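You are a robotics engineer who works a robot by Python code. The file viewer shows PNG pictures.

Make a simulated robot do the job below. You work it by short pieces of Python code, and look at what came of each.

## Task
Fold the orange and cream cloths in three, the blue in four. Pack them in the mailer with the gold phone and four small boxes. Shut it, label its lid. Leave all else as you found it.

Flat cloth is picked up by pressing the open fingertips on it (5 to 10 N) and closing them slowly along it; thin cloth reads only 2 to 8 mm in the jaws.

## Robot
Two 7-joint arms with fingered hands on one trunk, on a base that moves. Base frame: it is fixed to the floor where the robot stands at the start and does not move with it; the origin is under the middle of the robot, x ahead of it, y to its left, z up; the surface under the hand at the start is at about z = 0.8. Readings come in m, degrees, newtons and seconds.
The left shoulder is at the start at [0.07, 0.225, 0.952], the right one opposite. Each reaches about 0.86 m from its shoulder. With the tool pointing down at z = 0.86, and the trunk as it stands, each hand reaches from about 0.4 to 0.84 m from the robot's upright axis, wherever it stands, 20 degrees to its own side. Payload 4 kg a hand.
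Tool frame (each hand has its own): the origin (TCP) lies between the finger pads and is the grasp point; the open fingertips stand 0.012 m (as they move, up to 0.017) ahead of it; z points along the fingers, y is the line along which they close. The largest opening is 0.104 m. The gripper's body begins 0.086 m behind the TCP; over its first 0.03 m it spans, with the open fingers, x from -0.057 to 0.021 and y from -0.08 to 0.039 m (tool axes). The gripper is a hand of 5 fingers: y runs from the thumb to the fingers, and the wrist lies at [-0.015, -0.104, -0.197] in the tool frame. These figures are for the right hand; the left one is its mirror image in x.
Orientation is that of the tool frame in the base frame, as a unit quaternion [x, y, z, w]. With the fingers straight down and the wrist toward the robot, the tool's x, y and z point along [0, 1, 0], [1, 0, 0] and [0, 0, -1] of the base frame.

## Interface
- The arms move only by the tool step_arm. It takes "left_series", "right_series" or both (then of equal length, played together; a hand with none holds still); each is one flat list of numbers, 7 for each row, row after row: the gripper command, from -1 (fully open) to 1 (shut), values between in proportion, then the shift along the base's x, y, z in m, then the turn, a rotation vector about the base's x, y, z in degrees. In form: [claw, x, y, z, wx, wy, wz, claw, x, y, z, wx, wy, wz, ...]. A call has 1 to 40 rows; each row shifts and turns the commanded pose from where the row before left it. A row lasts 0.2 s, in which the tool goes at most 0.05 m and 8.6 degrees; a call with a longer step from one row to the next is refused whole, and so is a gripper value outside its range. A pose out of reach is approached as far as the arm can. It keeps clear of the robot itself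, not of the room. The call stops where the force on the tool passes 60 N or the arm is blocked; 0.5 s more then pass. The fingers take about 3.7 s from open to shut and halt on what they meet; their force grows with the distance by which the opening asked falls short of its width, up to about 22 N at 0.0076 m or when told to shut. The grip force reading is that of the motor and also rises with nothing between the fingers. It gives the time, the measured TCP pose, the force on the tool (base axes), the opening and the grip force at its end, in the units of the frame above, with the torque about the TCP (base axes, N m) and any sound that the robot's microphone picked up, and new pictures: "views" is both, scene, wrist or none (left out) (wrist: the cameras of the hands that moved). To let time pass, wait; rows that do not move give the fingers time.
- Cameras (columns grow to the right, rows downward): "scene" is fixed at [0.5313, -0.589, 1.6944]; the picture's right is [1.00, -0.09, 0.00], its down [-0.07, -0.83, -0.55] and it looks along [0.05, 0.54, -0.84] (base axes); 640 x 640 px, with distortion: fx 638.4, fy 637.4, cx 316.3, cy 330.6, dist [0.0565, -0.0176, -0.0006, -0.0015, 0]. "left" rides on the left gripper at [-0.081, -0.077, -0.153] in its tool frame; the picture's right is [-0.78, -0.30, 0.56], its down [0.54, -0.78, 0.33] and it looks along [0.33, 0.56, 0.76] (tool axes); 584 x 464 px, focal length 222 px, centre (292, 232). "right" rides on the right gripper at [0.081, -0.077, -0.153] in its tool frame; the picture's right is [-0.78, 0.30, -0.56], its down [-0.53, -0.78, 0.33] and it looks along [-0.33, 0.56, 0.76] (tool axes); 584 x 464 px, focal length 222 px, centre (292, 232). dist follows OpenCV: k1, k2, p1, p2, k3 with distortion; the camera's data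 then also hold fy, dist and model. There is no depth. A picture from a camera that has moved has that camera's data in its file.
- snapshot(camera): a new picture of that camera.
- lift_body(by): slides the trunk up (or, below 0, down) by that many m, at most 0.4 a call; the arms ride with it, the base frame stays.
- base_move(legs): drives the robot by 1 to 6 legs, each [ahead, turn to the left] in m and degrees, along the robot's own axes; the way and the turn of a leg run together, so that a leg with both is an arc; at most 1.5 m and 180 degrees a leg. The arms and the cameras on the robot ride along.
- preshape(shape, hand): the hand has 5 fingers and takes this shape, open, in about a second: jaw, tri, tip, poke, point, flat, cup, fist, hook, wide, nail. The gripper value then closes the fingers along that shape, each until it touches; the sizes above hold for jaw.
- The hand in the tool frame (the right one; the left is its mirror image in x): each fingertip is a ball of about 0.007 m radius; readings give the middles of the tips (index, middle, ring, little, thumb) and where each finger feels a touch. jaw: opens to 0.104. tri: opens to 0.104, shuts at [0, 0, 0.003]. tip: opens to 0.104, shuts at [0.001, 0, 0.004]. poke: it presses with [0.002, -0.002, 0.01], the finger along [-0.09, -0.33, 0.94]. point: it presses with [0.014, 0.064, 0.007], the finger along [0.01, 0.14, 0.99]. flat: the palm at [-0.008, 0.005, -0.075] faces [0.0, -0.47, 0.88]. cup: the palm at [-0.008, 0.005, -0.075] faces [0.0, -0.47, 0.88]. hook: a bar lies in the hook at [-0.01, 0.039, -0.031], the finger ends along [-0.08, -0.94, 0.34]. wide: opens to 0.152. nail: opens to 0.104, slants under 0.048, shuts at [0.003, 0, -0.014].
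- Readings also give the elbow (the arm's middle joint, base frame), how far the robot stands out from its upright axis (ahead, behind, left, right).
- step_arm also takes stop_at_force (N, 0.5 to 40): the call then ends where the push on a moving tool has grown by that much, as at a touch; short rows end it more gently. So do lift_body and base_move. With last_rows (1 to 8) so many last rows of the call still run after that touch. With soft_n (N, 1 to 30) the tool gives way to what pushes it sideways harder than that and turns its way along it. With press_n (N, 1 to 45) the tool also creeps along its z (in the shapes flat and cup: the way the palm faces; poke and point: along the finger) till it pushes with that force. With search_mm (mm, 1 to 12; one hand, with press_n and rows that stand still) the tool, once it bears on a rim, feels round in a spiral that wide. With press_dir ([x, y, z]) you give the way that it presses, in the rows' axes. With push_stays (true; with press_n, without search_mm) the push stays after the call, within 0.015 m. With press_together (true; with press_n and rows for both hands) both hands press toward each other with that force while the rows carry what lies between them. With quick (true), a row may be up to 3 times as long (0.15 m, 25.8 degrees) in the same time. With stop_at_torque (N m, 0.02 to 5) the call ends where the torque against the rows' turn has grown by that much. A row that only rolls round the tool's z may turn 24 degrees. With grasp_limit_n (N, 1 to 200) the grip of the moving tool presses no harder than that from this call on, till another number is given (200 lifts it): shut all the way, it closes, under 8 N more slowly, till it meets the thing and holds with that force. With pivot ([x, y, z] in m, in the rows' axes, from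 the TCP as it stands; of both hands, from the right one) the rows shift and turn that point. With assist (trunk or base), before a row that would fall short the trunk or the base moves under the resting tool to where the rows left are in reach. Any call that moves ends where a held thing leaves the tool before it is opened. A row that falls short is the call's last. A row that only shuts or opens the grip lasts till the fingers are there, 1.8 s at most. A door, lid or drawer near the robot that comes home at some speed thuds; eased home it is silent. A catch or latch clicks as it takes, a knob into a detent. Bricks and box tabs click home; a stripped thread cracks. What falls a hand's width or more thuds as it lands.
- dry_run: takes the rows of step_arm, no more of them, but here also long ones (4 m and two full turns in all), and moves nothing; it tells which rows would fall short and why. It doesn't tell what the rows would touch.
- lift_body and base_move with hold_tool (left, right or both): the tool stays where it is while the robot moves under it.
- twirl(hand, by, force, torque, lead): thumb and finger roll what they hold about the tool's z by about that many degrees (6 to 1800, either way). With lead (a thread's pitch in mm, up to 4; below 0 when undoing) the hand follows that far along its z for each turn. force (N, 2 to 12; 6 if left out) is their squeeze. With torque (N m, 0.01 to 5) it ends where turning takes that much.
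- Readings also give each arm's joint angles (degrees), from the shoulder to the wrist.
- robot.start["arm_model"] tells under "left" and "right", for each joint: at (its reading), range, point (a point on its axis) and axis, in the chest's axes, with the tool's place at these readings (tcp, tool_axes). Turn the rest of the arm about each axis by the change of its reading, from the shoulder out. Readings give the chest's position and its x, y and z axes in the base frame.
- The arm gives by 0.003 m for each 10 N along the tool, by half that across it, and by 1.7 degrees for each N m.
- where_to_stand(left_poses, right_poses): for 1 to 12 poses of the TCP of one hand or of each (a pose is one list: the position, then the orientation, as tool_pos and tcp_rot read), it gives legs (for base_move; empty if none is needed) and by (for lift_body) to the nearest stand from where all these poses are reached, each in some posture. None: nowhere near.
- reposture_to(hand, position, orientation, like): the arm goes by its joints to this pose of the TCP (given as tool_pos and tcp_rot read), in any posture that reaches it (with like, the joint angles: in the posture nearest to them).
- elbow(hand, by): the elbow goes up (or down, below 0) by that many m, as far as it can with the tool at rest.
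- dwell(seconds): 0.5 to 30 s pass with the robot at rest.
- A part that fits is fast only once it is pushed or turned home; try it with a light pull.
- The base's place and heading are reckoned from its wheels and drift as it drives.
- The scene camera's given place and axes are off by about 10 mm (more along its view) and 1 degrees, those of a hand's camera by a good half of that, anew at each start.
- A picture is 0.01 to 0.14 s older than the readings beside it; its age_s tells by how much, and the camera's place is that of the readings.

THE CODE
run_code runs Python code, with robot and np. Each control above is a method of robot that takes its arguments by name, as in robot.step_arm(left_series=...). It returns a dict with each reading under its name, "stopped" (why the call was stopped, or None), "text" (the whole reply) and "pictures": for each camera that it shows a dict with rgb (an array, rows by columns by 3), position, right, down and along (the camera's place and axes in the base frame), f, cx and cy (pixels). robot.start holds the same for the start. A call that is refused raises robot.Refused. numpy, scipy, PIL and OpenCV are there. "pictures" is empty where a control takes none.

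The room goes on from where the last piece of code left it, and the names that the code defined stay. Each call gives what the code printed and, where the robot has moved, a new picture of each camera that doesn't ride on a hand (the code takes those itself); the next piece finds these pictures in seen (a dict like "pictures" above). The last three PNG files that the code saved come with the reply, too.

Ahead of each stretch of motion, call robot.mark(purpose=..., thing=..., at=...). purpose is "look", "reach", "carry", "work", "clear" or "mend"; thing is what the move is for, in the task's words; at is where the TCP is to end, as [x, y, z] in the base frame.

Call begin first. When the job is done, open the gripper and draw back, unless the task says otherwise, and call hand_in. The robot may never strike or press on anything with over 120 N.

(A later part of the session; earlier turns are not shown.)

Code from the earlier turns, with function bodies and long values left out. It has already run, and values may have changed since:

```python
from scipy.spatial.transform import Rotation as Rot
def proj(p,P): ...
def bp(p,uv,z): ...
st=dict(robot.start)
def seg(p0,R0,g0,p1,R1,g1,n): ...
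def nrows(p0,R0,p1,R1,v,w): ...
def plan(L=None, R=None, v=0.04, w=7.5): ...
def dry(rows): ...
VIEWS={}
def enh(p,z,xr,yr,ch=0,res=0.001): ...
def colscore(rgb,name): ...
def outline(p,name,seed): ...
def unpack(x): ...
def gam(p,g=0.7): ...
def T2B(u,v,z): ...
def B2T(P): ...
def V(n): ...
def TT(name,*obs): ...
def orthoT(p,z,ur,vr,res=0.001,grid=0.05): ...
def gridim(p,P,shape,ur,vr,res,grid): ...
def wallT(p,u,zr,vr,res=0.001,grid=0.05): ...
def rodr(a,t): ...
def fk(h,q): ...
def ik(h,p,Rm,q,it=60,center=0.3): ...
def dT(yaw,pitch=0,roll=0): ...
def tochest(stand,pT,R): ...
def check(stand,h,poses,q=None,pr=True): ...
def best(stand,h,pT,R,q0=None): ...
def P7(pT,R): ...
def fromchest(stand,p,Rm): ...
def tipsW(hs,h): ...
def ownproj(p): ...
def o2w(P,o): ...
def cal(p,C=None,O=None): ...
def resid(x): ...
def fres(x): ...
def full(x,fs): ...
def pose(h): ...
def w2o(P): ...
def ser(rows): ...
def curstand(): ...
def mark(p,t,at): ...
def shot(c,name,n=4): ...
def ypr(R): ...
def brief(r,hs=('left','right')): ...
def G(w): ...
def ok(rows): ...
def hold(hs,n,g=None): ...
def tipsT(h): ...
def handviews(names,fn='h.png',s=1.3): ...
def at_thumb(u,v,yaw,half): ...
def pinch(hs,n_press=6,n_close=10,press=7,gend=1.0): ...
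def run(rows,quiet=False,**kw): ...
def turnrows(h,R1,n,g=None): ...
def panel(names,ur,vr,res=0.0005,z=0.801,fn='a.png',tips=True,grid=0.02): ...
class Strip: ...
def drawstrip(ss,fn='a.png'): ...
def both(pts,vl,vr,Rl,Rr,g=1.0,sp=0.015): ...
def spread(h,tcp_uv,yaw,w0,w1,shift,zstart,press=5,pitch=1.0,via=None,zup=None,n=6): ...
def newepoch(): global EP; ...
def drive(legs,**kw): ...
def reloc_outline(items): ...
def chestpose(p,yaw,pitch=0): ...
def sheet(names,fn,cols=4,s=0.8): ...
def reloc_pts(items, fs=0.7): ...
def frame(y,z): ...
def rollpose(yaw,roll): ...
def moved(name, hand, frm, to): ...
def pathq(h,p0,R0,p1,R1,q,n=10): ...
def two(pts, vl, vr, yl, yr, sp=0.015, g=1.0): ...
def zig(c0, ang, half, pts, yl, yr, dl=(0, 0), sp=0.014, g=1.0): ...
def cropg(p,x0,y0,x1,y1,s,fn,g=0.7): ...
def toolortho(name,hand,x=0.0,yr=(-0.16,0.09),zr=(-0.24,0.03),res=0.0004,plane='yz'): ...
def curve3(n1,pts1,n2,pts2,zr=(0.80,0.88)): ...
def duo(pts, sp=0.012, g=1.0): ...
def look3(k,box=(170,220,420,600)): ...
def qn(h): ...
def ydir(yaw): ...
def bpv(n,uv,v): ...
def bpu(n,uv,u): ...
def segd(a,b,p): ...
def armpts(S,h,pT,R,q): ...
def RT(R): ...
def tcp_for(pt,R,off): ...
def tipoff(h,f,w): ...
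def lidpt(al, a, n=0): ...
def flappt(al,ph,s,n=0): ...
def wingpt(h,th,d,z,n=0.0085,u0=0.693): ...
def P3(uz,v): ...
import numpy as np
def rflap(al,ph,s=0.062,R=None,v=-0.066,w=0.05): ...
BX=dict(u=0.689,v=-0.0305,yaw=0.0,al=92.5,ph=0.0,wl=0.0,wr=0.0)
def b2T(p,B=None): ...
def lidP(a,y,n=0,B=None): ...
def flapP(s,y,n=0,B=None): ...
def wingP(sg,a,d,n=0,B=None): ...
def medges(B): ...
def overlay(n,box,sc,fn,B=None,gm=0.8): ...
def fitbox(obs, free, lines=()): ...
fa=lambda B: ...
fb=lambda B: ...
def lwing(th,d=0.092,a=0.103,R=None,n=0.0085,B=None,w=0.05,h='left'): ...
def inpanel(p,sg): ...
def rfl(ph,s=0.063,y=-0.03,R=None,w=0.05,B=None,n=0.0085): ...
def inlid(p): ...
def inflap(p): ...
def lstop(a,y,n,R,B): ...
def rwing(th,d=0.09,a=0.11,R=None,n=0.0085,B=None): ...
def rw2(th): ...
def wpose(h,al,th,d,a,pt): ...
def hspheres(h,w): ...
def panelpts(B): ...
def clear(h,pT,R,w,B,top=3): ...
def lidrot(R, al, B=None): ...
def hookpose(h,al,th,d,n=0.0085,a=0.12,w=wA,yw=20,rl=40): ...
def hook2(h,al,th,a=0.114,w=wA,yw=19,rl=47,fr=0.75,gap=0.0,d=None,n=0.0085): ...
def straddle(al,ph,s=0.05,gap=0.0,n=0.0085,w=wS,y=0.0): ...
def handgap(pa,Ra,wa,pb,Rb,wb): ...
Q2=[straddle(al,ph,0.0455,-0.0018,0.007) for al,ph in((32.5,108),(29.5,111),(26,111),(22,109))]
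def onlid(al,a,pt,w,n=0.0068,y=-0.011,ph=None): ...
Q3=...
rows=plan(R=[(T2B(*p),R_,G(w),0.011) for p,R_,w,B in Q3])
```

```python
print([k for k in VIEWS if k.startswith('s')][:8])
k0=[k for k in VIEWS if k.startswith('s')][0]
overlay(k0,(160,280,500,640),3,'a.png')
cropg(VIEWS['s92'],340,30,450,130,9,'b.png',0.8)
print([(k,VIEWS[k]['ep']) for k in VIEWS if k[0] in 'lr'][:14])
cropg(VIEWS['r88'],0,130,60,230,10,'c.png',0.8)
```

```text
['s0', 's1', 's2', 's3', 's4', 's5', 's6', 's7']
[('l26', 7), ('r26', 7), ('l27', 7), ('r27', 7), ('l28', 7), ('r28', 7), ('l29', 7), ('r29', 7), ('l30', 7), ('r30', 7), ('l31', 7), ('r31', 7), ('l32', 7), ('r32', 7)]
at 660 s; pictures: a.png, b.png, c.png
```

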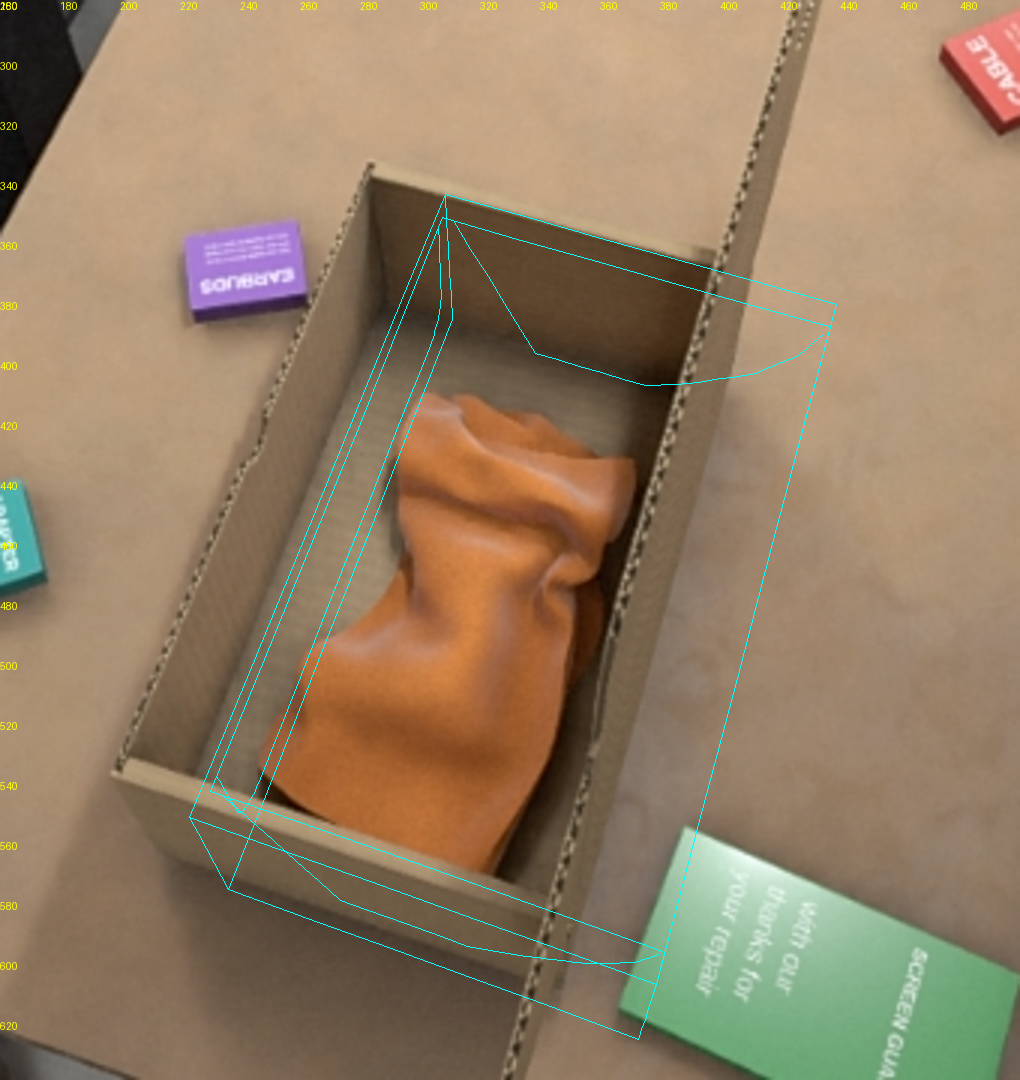

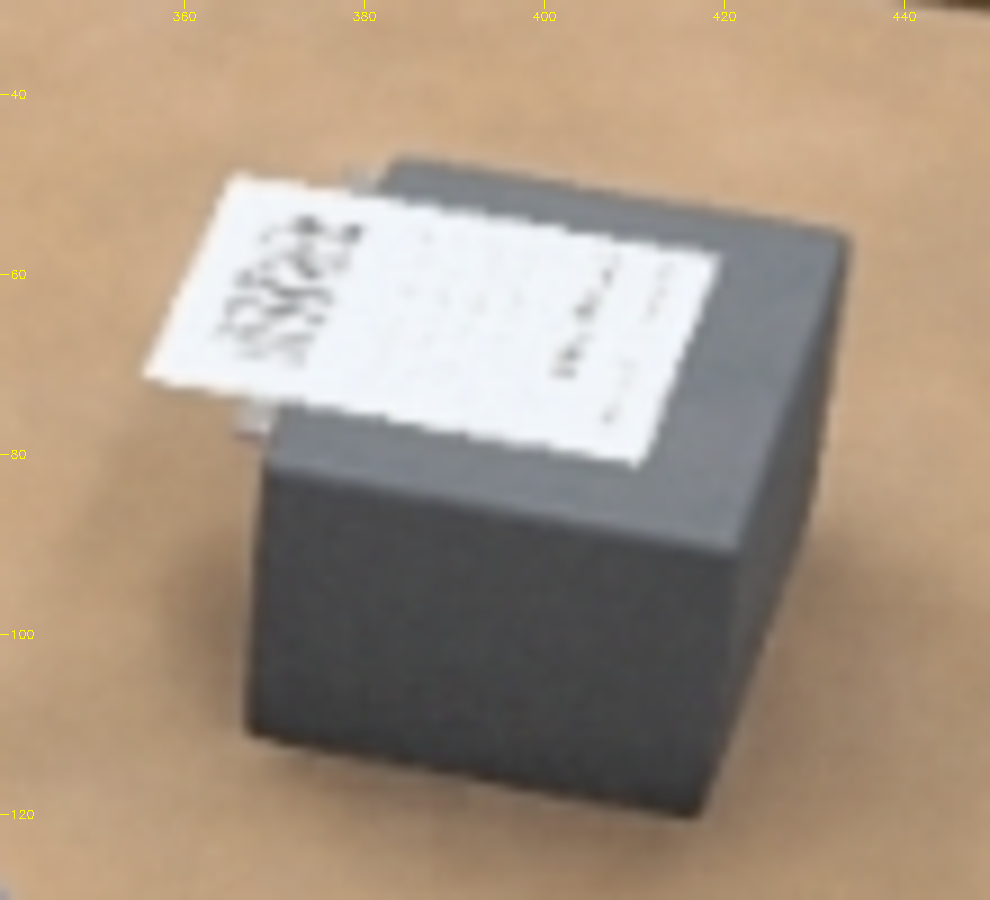

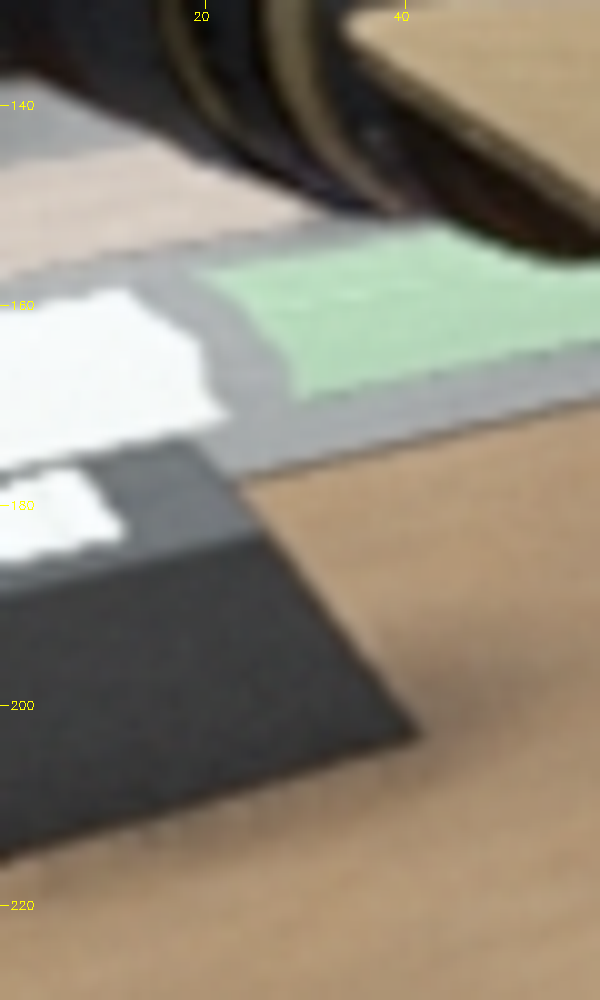

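```python
VIEWS['sstart']=dict(VIEWS['s92'],rgb=robot.start['pictures']['scene']['rgb'])
overlay('sstart',(160,280,500,640),3,'a.png')
cropg(VIEWS['sstart'],0,0,640,640,2,'b.png',0.8)
```

```text
at 660 s; pictures: a.png, b.png
```

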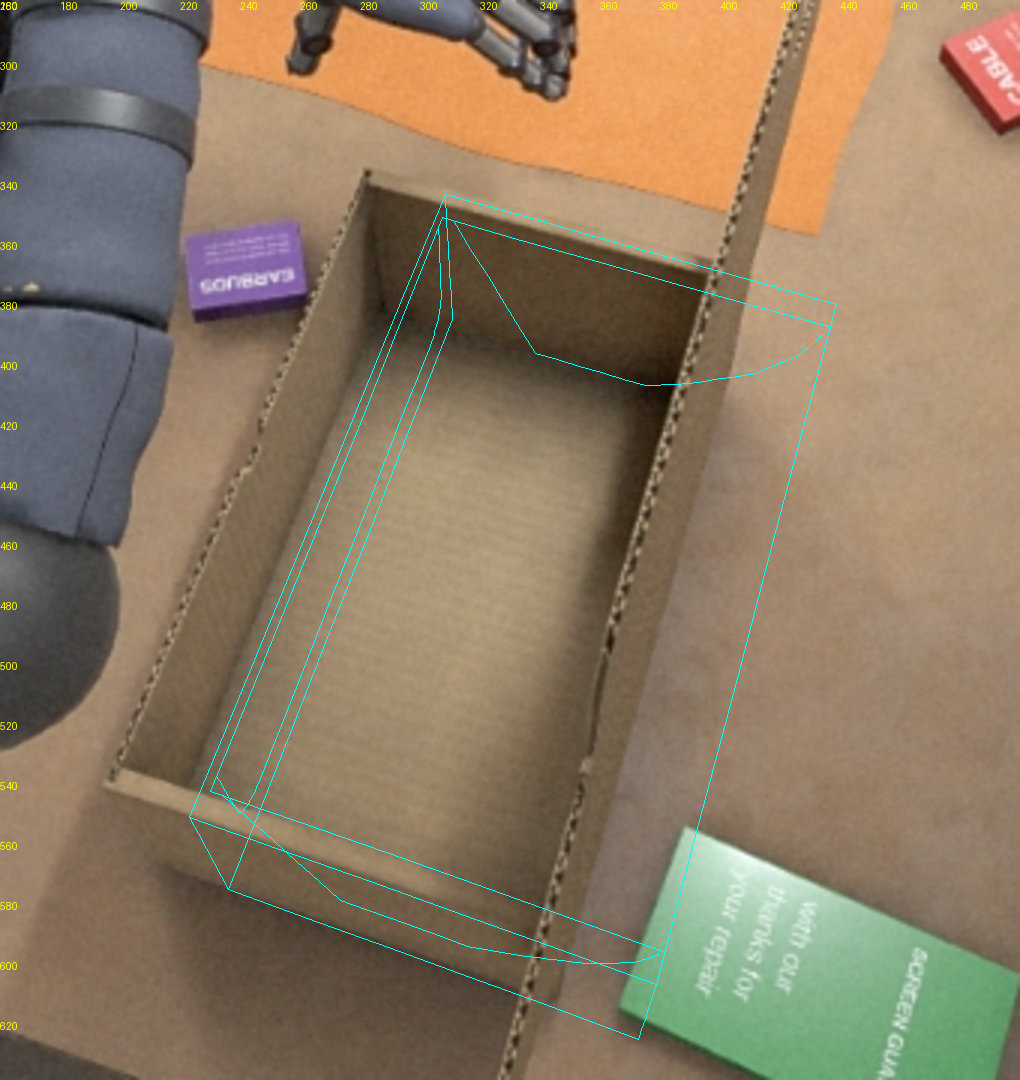

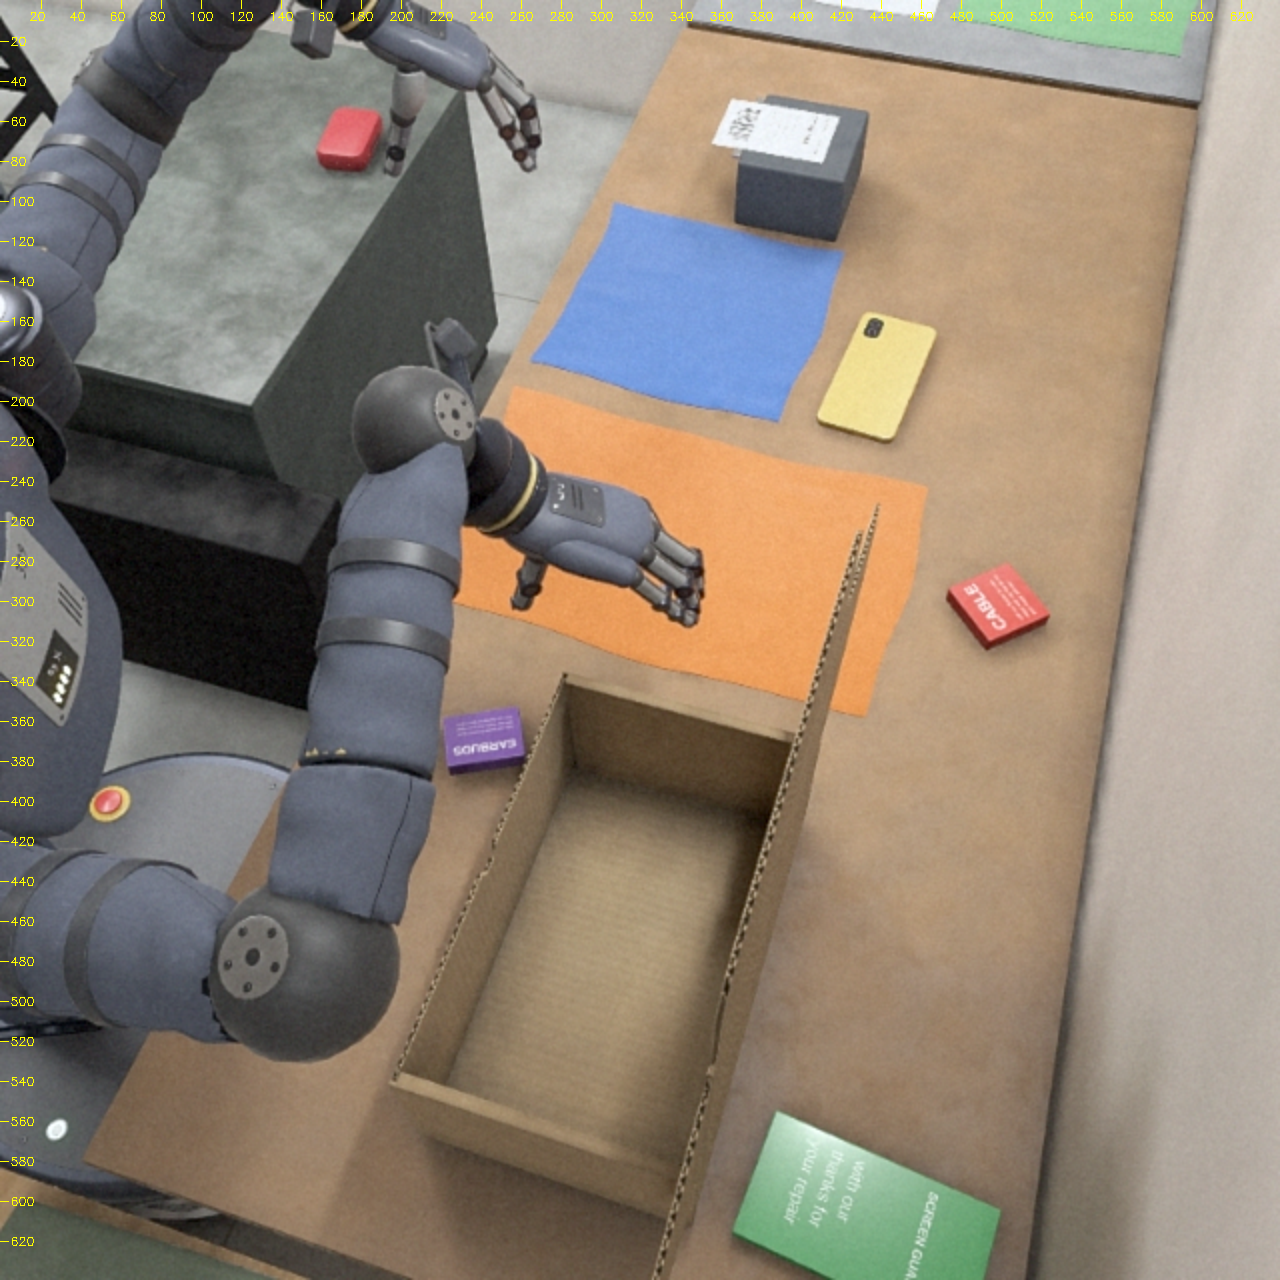

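```python
S0=curstand();print(np.round(S0,3))
for nm,uv in[('near R',(355.5,71.3)),('near L',(365.2,48.7)),('far R',(410.3,81.2)),('far L',(419.7,58)),('disp FR top',(368.7,81.6)),('disp BR top',(421.7,90.8))]:
    print(nm,B2T(bp(V('s92'),np.array([uv]),0.873)[0]).round(4))
for nm,uv in[('disp FR bot',(366.8,111.2)),('disp BR bot',(417.3,120.3))]: print(nm,B2T(bp(V('s92'),np.array([uv]),0.7993)[0]).round(4))
TT('label far R',('s88',(410.3,81.2)),('r88',(12.2,183.2)));TT('label far L',('s88',(419.7,58)),('r88',(7.5,176)));TT('disp BR top',('s88',(421.7,90.8)),('r88',(26,183)));TT('disp BR bot',('s88',(417.3,120.3)),('r88',(41.8,203.2)))
def interp(P,n=5):
    out=[]
    for (p0,R0),(p1,R1) in zip(P[:-1],P[1:]):
        dv=(R1*R0.inv()).as_rotvec()
        for t in np.linspace(0,1,n+1)[1:]: out.append((np.array(p0)*(1-t)+np.array(p1)*t,Rot.from_rotvec(dv*t)*R0))
    return out
def follow(S,h,P,q,n=5,pr=True):
    PP=interp(P,n);worst=99
    for i,(p,R) in enumerate(PP):
        q2,m,e,w=armpts(S,h,p,R,q);dq=np.degrees(abs(q2-q)).max();q=q2;worst=min(worst,m)
        if pr and (i%n==n-1 or m<5 or dq>25): print(p.round(3),'m %.0f dq %.0f'%(m,dq),np.degrees(q).round(),'elb',e.round(2),'wr',w.round(2))
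    return q,worst
pl0=(B2T(pose('left')[0]),pose('left')[1])
for zc,yw,pt in[(1.165,30,68),(1.05,18,72),(0.98,12,72)]:
    print(zc,yw,pt);S=(S0[0],S0[1],S0[2],zc);g=np.array([0.427,0.825,0.873]);d=np.array([np.cos(np.radians(yw)),np.sin(np.radians(yw)),0])
    P=[pl0,(np.array([0.61,0.33,1.0]),dT(-25,45,-15)),(np.array([0.50,0.60,0.97]),dT(0,55)),(g-0.07*d+[0,0,0.025],dT(yw,pt-5)),(g,dT(yw,pt)),(g-0.03*d+[0,0,0.06],dT(yw,pt)),(np.array([0.5,0.62,1.0]),dT(yw-25,pt-5)),(np.array([0.63,0.33,1.02]),dT(yw-60,pt-8)),(np.array([0.63,0.02,0.98]),dT(yw-90,60))]
    follow(S,'left',P,qn('left'))
```

```text
[ 0.032  0.013 -0.629  1.162]
near R [0.4159 0.7873 0.873 ]
near L [0.4143 0.8648 0.873 ]
far R [0.5295 0.7881 0.873 ]
far L [0.5302 0.866  0.873 ]
disp FR top [0.4504 0.7634 0.873 ]
disp BR top [0.558  0.7655 0.873 ]
disp FR bot [0.4491 0.7673 0.7993]
disp BR bot [0.5571 0.7696 0.7993]
label far R [0.5331 0.7852 0.8737] [0.0034 0.0034]
label far L [0.5346 0.8579 0.8772] [0.0035 0.0035]
disp BR top [0.5594 0.7689 0.8696] [0.002 0.002]
disp BR bot [0.5601 0.7643 0.8025] [0.0025 0.0025]
1.165 30 68
[0.61 0.33 1.  ] m 34 dq 26 [  8.  75. -16. 110. 108.  -6. -20.] elb [0.14 0.56 1.08] wr [0.43 0.45 1.06]
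[0.588 0.384 0.994] m 34 dq 29 [-17.  68.  13. 110. 105. -11. -25.] elb [0.09 0.54 1.04] wr [0.4  0.48 1.05]
[0.5  0.6  0.97] m 46 dq 9 [-13.  31.  52.  98.  99. -43. -58.] elb [0.06 0.42 0.89] wr [0.28 0.62 1.  ]
[0.366 0.79  0.898] m 47 dq 7 [ -1.  24.  79.  75. 102. -47. -88.] elb [0.1  0.39 0.87] wr [0.17 0.69 0.89]
[0.427 0.825 0.873] m 49 dq 6 [  14.   31.   82.   51.  103.  -55. -109.] elb [0.18 0.43 0.9 ] wr [0.23 0.73 0.85]
[0.401 0.81  0.933] m 50 dq 3 [  8.  27.  80.  70.  99. -50. -92.] elb [0.15 0.41 0.88] wr [0.2  0.71 0.91]
[0.5  0.62 1.  ] m 46 dq 5 [ -4.  25.  57.  98.  96. -45. -62.] elb [0.1  0.39 0.87] wr [0.28 0.62 1.  ]
[0.63 0.33 1.02] m 40 dq 11 [  8.  35.  14. 104.  99. -37. -53.] elb [0.16 0.43 0.9 ] wr [0.44 0.45 1.03]
[0.63 0.02 0.98] m 46 dq 8 [ 28.  23. -27.  95. 106. -32. -65.] elb [0.27 0.36 0.9 ] wr [0.53 0.22 0.99]
1.05 18 72
[0.61 0.33 1.  ] m 31 dq 5 [ 61.  87. -59. 113.  96. -11.   9.] elb [0.14 0.57 1.04] wr [0.43 0.45 1.06]
[0.566 0.438 0.988] m 30 dq 29 [ 100.  103. -101.  114.  121.   -6.  -25.] elb [0.06 0.56 1.04] wr [0.36 0.52 1.04]
[0.5  0.6  0.97] m 24 dq 10 [ 128.  123. -117.  106.  128.  -16.  -54.] elb [-0.01  0.53  0.94] wr [0.28 0.62 1.  ]
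[0.36  0.803 0.898] m 9 dq 10 [ 152.  138. -111.   72.  142.  -42.  -91.] elb [0.   0.47 0.84] wr [0.14 0.75 0.88]
[0.427 0.825 0.873] m 2 dq 4 [ 168.  132. -123.   55.  150.  -46. -107.] elb [0.08 0.49 0.84] wr [0.21 0.77 0.83]
[0.421 0.823 0.885] m 4 dq 3 [ 166.  133. -122.   58.  149.  -45. -105.] elb [0.07 0.49 0.84] wr [0.21 0.77 0.85]
[0.398 0.816 0.933] m 11 dq 2 [ 159.  133. -115.   68.  145.  -40.  -95.] elb [0.04 0.49 0.85] wr [0.18 0.76 0.89]
[0.5  0.62 1.  ] m 20 dq 3 [ 150.  127. -124.   94.  143.  -33.  -75.] elb [0.03 0.51 0.88] wr [0.28 0.66 0.98]
[0.578 0.446 1.012] m -36 dq 9 [ 163.  115. -147.  102.  155.  -28.  -79.] elb [0.09 0.54 0.92] wr [0.38 0.57 1.01]
[0.604 0.388 1.016] m -207 dq 9 [ 169.  108. -147.  104.  164.  -25.  -89.] elb [0.11 0.55 0.96] wr [0.39 0.55 1.08]
[0.63 0.33 1.02] m -4 dq 144 [ 25.  71. -17.  98. 164. -27. -85.] elb [0.17 0.55 0.95] wr [0.47 0.49 1.01]
[0.63  0.268 1.012] m 42 dq 42 [ 26.  49.  -3. 100. 122. -39. -55.] elb [0.22 0.49 0.86] wr [0.49 0.44 1.01]
[0.63 0.02 0.98] m 48 dq 7 [ 44.  25. -27.  92. 110. -46. -54.] elb [0.33 0.36 0.84] wr [0.58 0.24 0.99]
0.98 12 72
[0.61 0.33 1.  ] m 33 dq 5 [ 70.  85. -55. 111.  96. -23.  14.] elb [0.15 0.56 0.98] wr [0.43 0.45 1.06]
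[0.5  0.6  0.97] m 29 dq 10 [ 116.  118. -101.  106.  121.  -17.  -37.] elb [-0.01  0.54  0.92] wr [0.28 0.62 1.  ]
[0.359 0.81  0.898] m 17 dq 11 [ 148.  130. -105.   68.  139.  -48.  -82.] elb [0.01 0.5  0.81] wr [0.14 0.78 0.88]
[0.427 0.825 0.873] m 6 dq 4 [ 164.  125. -121.   56.  149.  -49.  -97.] elb [0.07 0.52 0.81] wr [0.21 0.79 0.83]
[0.398 0.819 0.933] m 16 dq 2 [ 154.  125. -110.   65.  144.  -45.  -86.] elb [0.04 0.52 0.82] wr [0.18 0.79 0.89]
[0.5  0.62 1.  ] m 19 dq 3 [ 148.  118. -117.   89.  145.  -39.  -67.] elb [0.04 0.54 0.86] wr [0.29 0.68 0.98]
[0.578 0.446 1.012] m 0 dq 15 [ 163.  104. -147.   96.  164.  -34.  -77.] elb [0.1  0.56 0.91] wr [0.4  0.58 1.  ]
[0.604 0.388 1.016] m -217 dq 72 [ 91.  88. -86.  92. 164. -36. -96.] elb [0.14 0.57 0.98] wr [0.45 0.56 1.01]
[0.63 0.33 1.02] m 37 dq 84 [ 36.  56.  -2.  92. 127. -47. -51.] elb [0.23 0.51 0.84] wr [0.49 0.51 1.01]
[0.63 0.02 0.98] m 46 dq 7 [ 54.  23. -26.  86. 113. -53. -49.] elb [0.37 0.35 0.82] wr [0.6  0.24 0.99]
at 660 s; pictures: none, as the robot has not moved
```

```python
g=np.array([0.425,0.826,0.873])
def labpath(yw,pt,back=0.075,up=0.02):
    d=np.array([np.cos(np.radians(yw)),np.sin(np.radians(yw)),0])
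    return [(T2B(0.61,0.30,1.02),dT(-28,42,-17),G(0.075)),(T2B(0.50,0.56,0.99),dT(-3,52,-3),G(0.05)),(T2B(0.385,0.72,0.93),dT(yw-6,pt-8),G(0.036)),(T2B(*(g-back*d+[0,0,up])),dT(yw,pt-2),G(0.03))]
for yw in(25,15):
    Lp=labpath(yw,70)+[(T2B(*g),dT(yw,70),G(0.03))]
    rows=plan(L=Lp,v=0.047,w=8.3);print(yw,len(rows['left']))
    print(robot.dry_run(**ser(rows))['text'])
# postures on the other wrist branch
for zc in(1.162,1.06):
  for yw in(25,15):
    S=(S0[0],S0[1],S0[2],zc)
    for q0 in([55,96,-108,55,77,55,39],[14,31,82,51,103,-55,-109]):
        check(S,'left',[(g,dT(yw,70))],np.radians(q0))
```

```text
25 20
every row is in reach
left fingertips at the last pose, as now bent (base frame): [[0.722, 0.599, 0.922], [0.721, 0.616, 0.922], [0.718, 0.632, 0.924], [0.7, 0.646, 0.927], [0.685, 0.603, 0.821]]
15 21
every row is in reach
left fingertips at the last pose, as now bent (base frame): [[0.721, 0.595, 0.923], [0.723, 0.612, 0.923], [0.723, 0.628, 0.924], [0.707, 0.645, 0.927], [0.685, 0.605, 0.821]]
left [0.425 0.826 0.873] m 37 j6 q [ 24.  77. -99.  42. 114.  78.  25.] elb [0.14 0.55 1.07] wr [0.22 0.75 0.84] wr_c [ 0.18  0.73 -0.32]
left [0.425 0.826 0.873] m 40 j4 q [  14.   36.   83.   42.  105.  -62. -112.] elb [0.17 0.45 0.92] wr [0.22 0.75 0.84] wr_c [ 0.18  0.73 -0.32]
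left [0.425 0.826 0.873] m 9 j4 q [ 18.  64. -99.  11. 107.  79.  47.] elb [0.16 0.52 1.01] wr [0.21 0.78 0.84] wr_c [ 0.17  0.77 -0.32]
left [0.425 0.826 0.873] m 9 j4 q [  15.   53.   82.   11.  107.  -76. -121.] elb [0.16 0.51 0.99] wr [0.21 0.78 0.84] wr_c [ 0.17  0.77 -0.32]
left [0.425 0.826 0.873] m 42 j3 q [  44.   95. -105.   64.  105.   70.   18.] elb [0.1  0.57 1.07] wr [0.22 0.75 0.84] wr_c [ 0.18  0.73 -0.22]
left [0.425 0.826 0.873] m 58 j2 q [ 11.  35.  77.  64. 100. -53. -90.] elb [0.16 0.44 0.81] wr [0.22 0.75 0.84] wr_c [ 0.18  0.73 -0.22]
left [0.425 0.826 0.873] m 40 j6 q [  38.   91. -104.   50.   97.   75.   34.] elb [0.11 0.57 1.05] wr [0.21 0.78 0.84] wr_c [ 0.17  0.77 -0.22]
left [0.425 0.826 0.873] m 48 j4 q [ 11.  43.  77.  50. 104. -65. -93.] elb [0.15 0.48 0.84] wr [0.21 0.78 0.84] wr_c [ 0.17  0.77 -0.22]
at 660 s; pictures: scene
```

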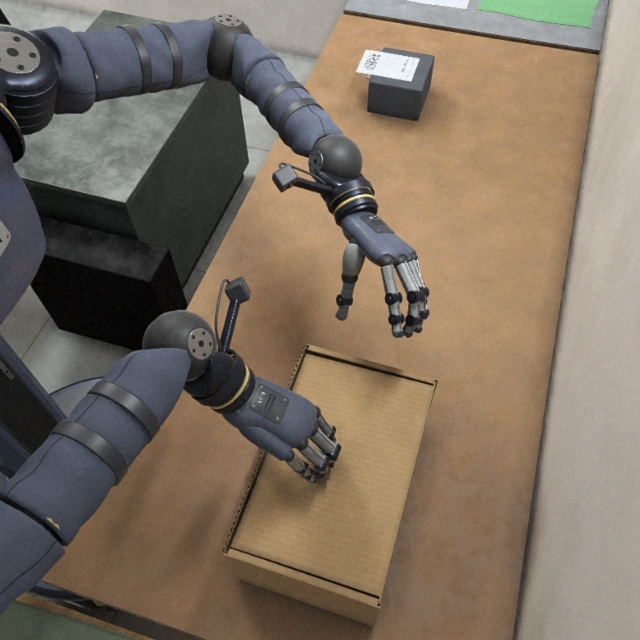

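```python
Lp=labpath(22,70)
pr_,Rr_=pose('right');prT=B2T(pr_)
Rp=[(T2B(*(prT+[0,0,0.03])),Rr_,G(0.07)),(T2B(0.58,-0.10,1.01),dT(5,12),G(0.045)),(T2B(0.58,-0.10,1.01),dT(5,12),G(0.035)),(T2B(0.58,-0.10,1.01),dT(5,12),G(0.03))]
rows=plan(L=Lp,R=Rp,v=0.047,w=8.3);print(len(rows['left']))
if ok(rows):
    mark('reach','label',Lp[-1][0])
    run(rows)
    shot('scene','s93');shot('left','l93');shot('right','r93')
    cropg(VIEWS['s93'],280,10,460,140,6,'a.png',0.8);cropg(VIEWS['l93'],230,170,430,370,6,'b.png',0.9);overlay('r93',(0,120,420,420),3,'c.png')
```

```text
18
t 666.0 stopped: None
  left uvz [0.3558 0.7979 0.8919] ypr [21.9 68.1 -0.1] F [-1.3 -2.3 -3.5] w 0.0314 gf 0.1 J [ -11   32   71   60  132  -54 -105] elb [0.06 0.43 0.9 ]
  right uvz [ 0.5795 -0.1015  1.0083] ypr [ 4.9 11.3  0. ] F [-1.1  1.2  0.1] w 0.0307 gf 0.0 J [ 98  43 -96 121  47 -74  81] elb [ 0.35 -0.42  1.2 ]
  | stops so far: 1
at 666 s; pictures: scene, a.png, b.png, c.png
```

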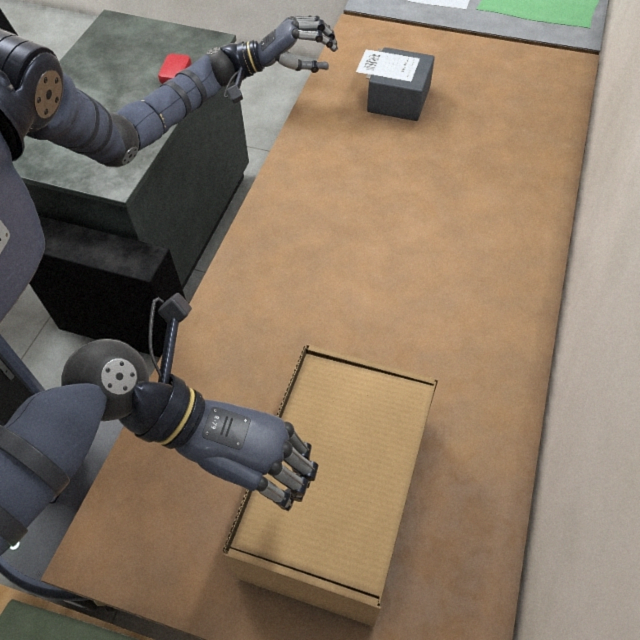

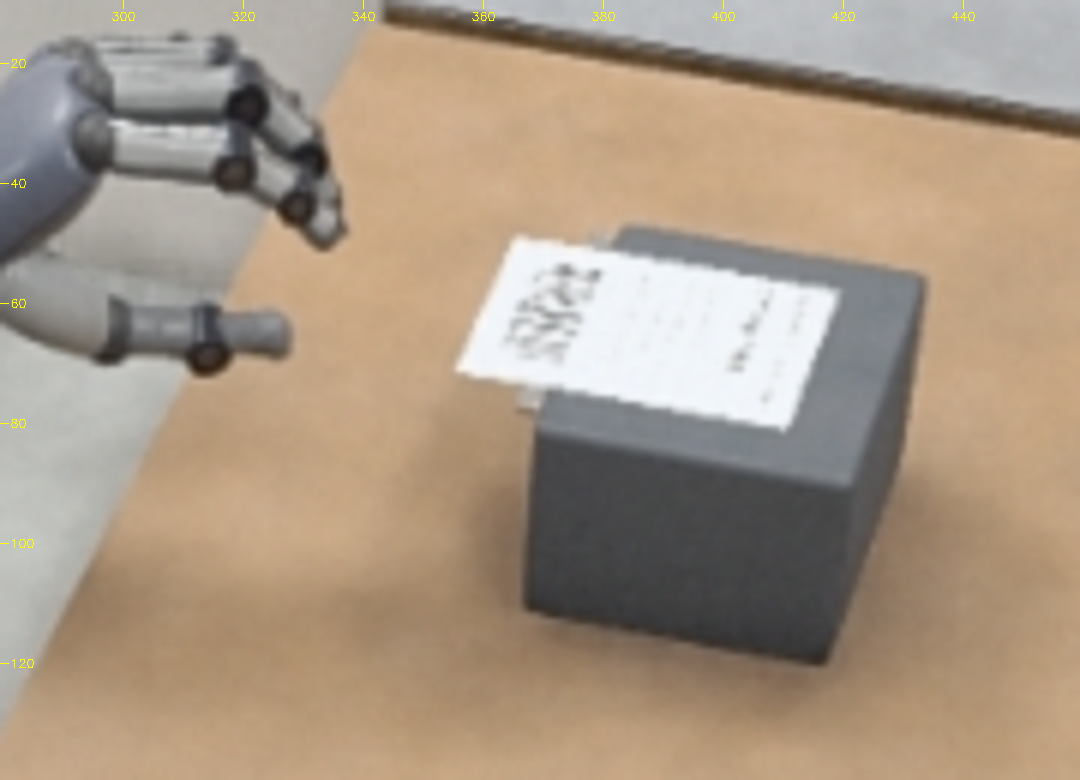

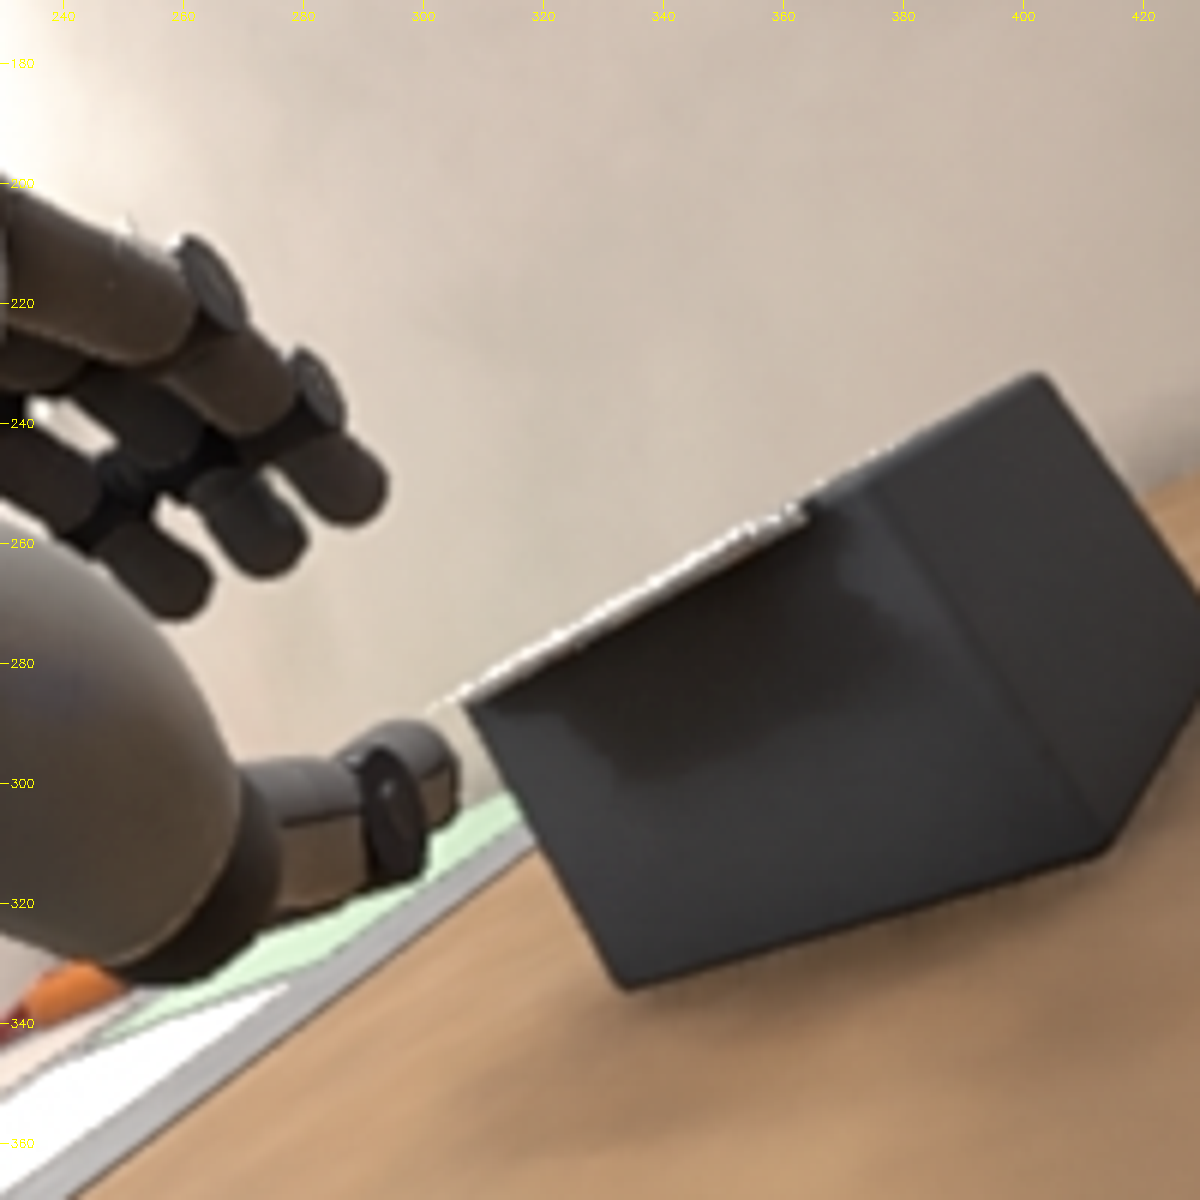

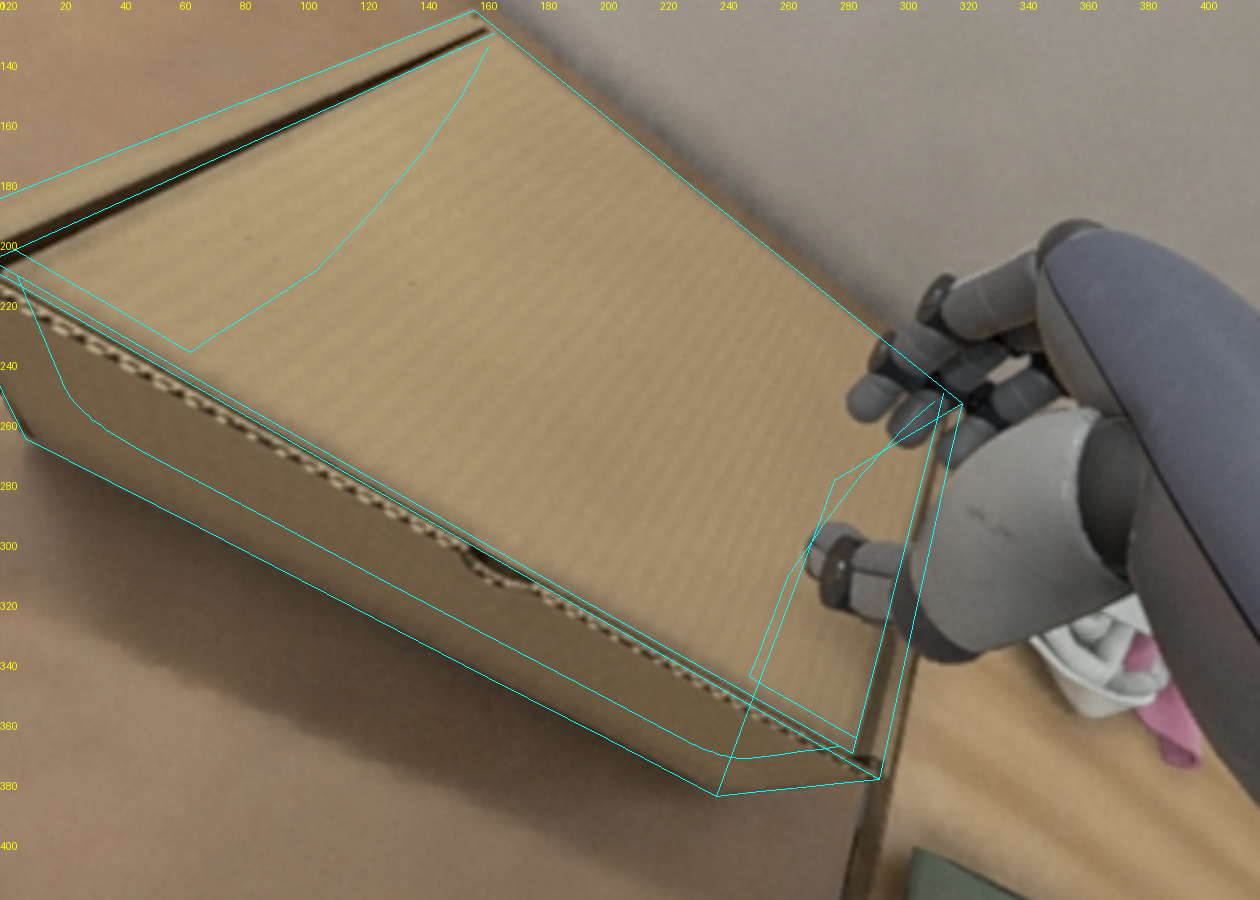

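```python
print('cam',B2T(V('l93')['position']).round(4))
pts={'FR top':(('s93',(368.7,81.6)),('l93',(374.5,250.3))),'BR top':(('s93',(421.7,90.8)),('l93',(403,231))),'FR bot':(('s93',(366.8,111.2)),('l93',(413.7,311.7))),'FL top':(('s93',(383.3,47.0)),('l93',(306.5,287))),
'lab nearL':(('s93',(365.2,48.7)),('l93',(300.3,288))),'bar R':(('s93',(365.3,77.8)),('l93',(364.5,254.8))),'lab farR':(('s93',(410.3,81.2)),('l93',(375.5,245)))}
for k,o in pts.items(): TT(k,*o)
for nm,uv in[('FR bot',(413.7,311.7)),('FL bot',(333,334.7))]: print(nm,B2T(bp(V('l93'),np.array([uv]),0.7993)[0]).round(4))
for uv in[(310,283),(330,271.5),(345,263)]: print(bpu('l93',uv,0.415).round(4),bpu('l93',uv,0.45).round(4))
for t in tipsT('left'): print(t.round(4),proj(V('s93'),[T2B(*t)])[0].round(1),proj(V('l93'),[T2B(*t)])[0].round(1))
cropg(VIEWS['l93'],290,225,410,305,10,'b.png',1.0)
```

```text
cam [0.2284 0.6524 0.8749]
FR top [0.4502 0.7644 0.8714] [0.0007 0.0007]
BR top [0.558  0.7657 0.873 ] [0.0001 0.0001]
FR bot [0.4498 0.7645 0.8018] [0.0002 0.0002]
FL top [0.4496 0.8799 0.8726] [0.0011 0.0011]
lab nearL [0.4169 0.8573 0.8761] [0.0019 0.0019]
bar R [0.4409 0.7721 0.8726] [0.0009 0.0009]
lab farR [0.5278 0.7949 0.8722] [0.0035 0.0035]
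FR bot [0.4579 0.7687 0.7993]
FL bot [0.4588 0.8877 0.7993]
[0.415  0.8353 0.8742] [0.45   0.8696 0.8741]
[0.415  0.8015 0.8744] [0.45   0.8295 0.8743]
[0.415  0.7799 0.8744] [0.45   0.8038 0.8743]
[0.3696 0.7969 0.9107] [335.2  47.3] [286.2 249.9]
[0.3633 0.8126 0.9106] [334.5  42.2] [272.5 259.1]
[0.3537 0.8271 0.9115] [332.1  36.8] [257.1 267.3]
[0.3384 0.8365 0.9184] [326.3  29.6] [236.5 269.6]
[0.3504 0.7954 0.8692] [325.9  64.9] [295.4 298.9]
at 666 s; pictures: b.png
```

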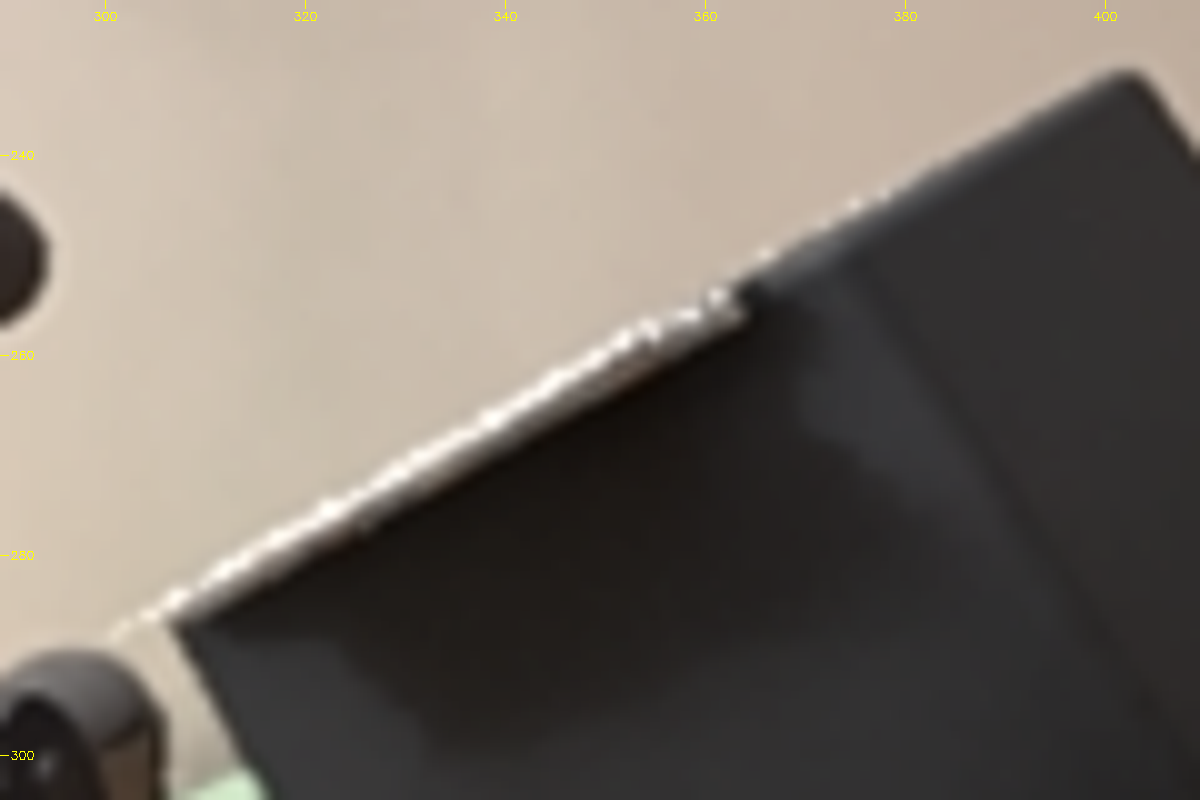

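```python
Rg=dT(22,70);g=np.array([0.432,0.8235,0.8762])
d=np.array([np.cos(np.radians(22)),np.sin(np.radians(22)),0])
L=[(T2B(*(g-0.035*d+[0,0,0.002])),Rg,G(0.028),0.025),(T2B(*g),Rg,G(0.024),0.014)]
rows=plan(L=L)
if ok(rows):
    mark('reach','label',T2B(*g))
    run(rows,stop_at_force=9) if False else run(rows)
    shot('scene','s94');shot('left','l94')
    print(tipsT('left').round(4))
    cropg(VIEWS['s94'],320,10,440,130,8,'a.png',0.9);cropg(VIEWS['l94'],230,170,430,370,6,'b.png',0.9)
```

```text
t 668.0 stopped: None
  left uvz [0.4314 0.8236 0.877 ] ypr [21.9 70.1  0.3] F [-2.  -2.4 -4.7] w 0.0253 gf 0.1 J [   5   41   64   38  132  -58 -117] elb [0.14 0.47 0.93]
  | stops so far: 1
[[0.4432 0.8224 0.8941]
 [0.4369 0.8376 0.8942]
 [0.4267 0.8518 0.8961]
 [0.4112 0.8622 0.9023]
 [0.4285 0.8224 0.8571]]
at 668 s; pictures: scene, a.png, b.png
```

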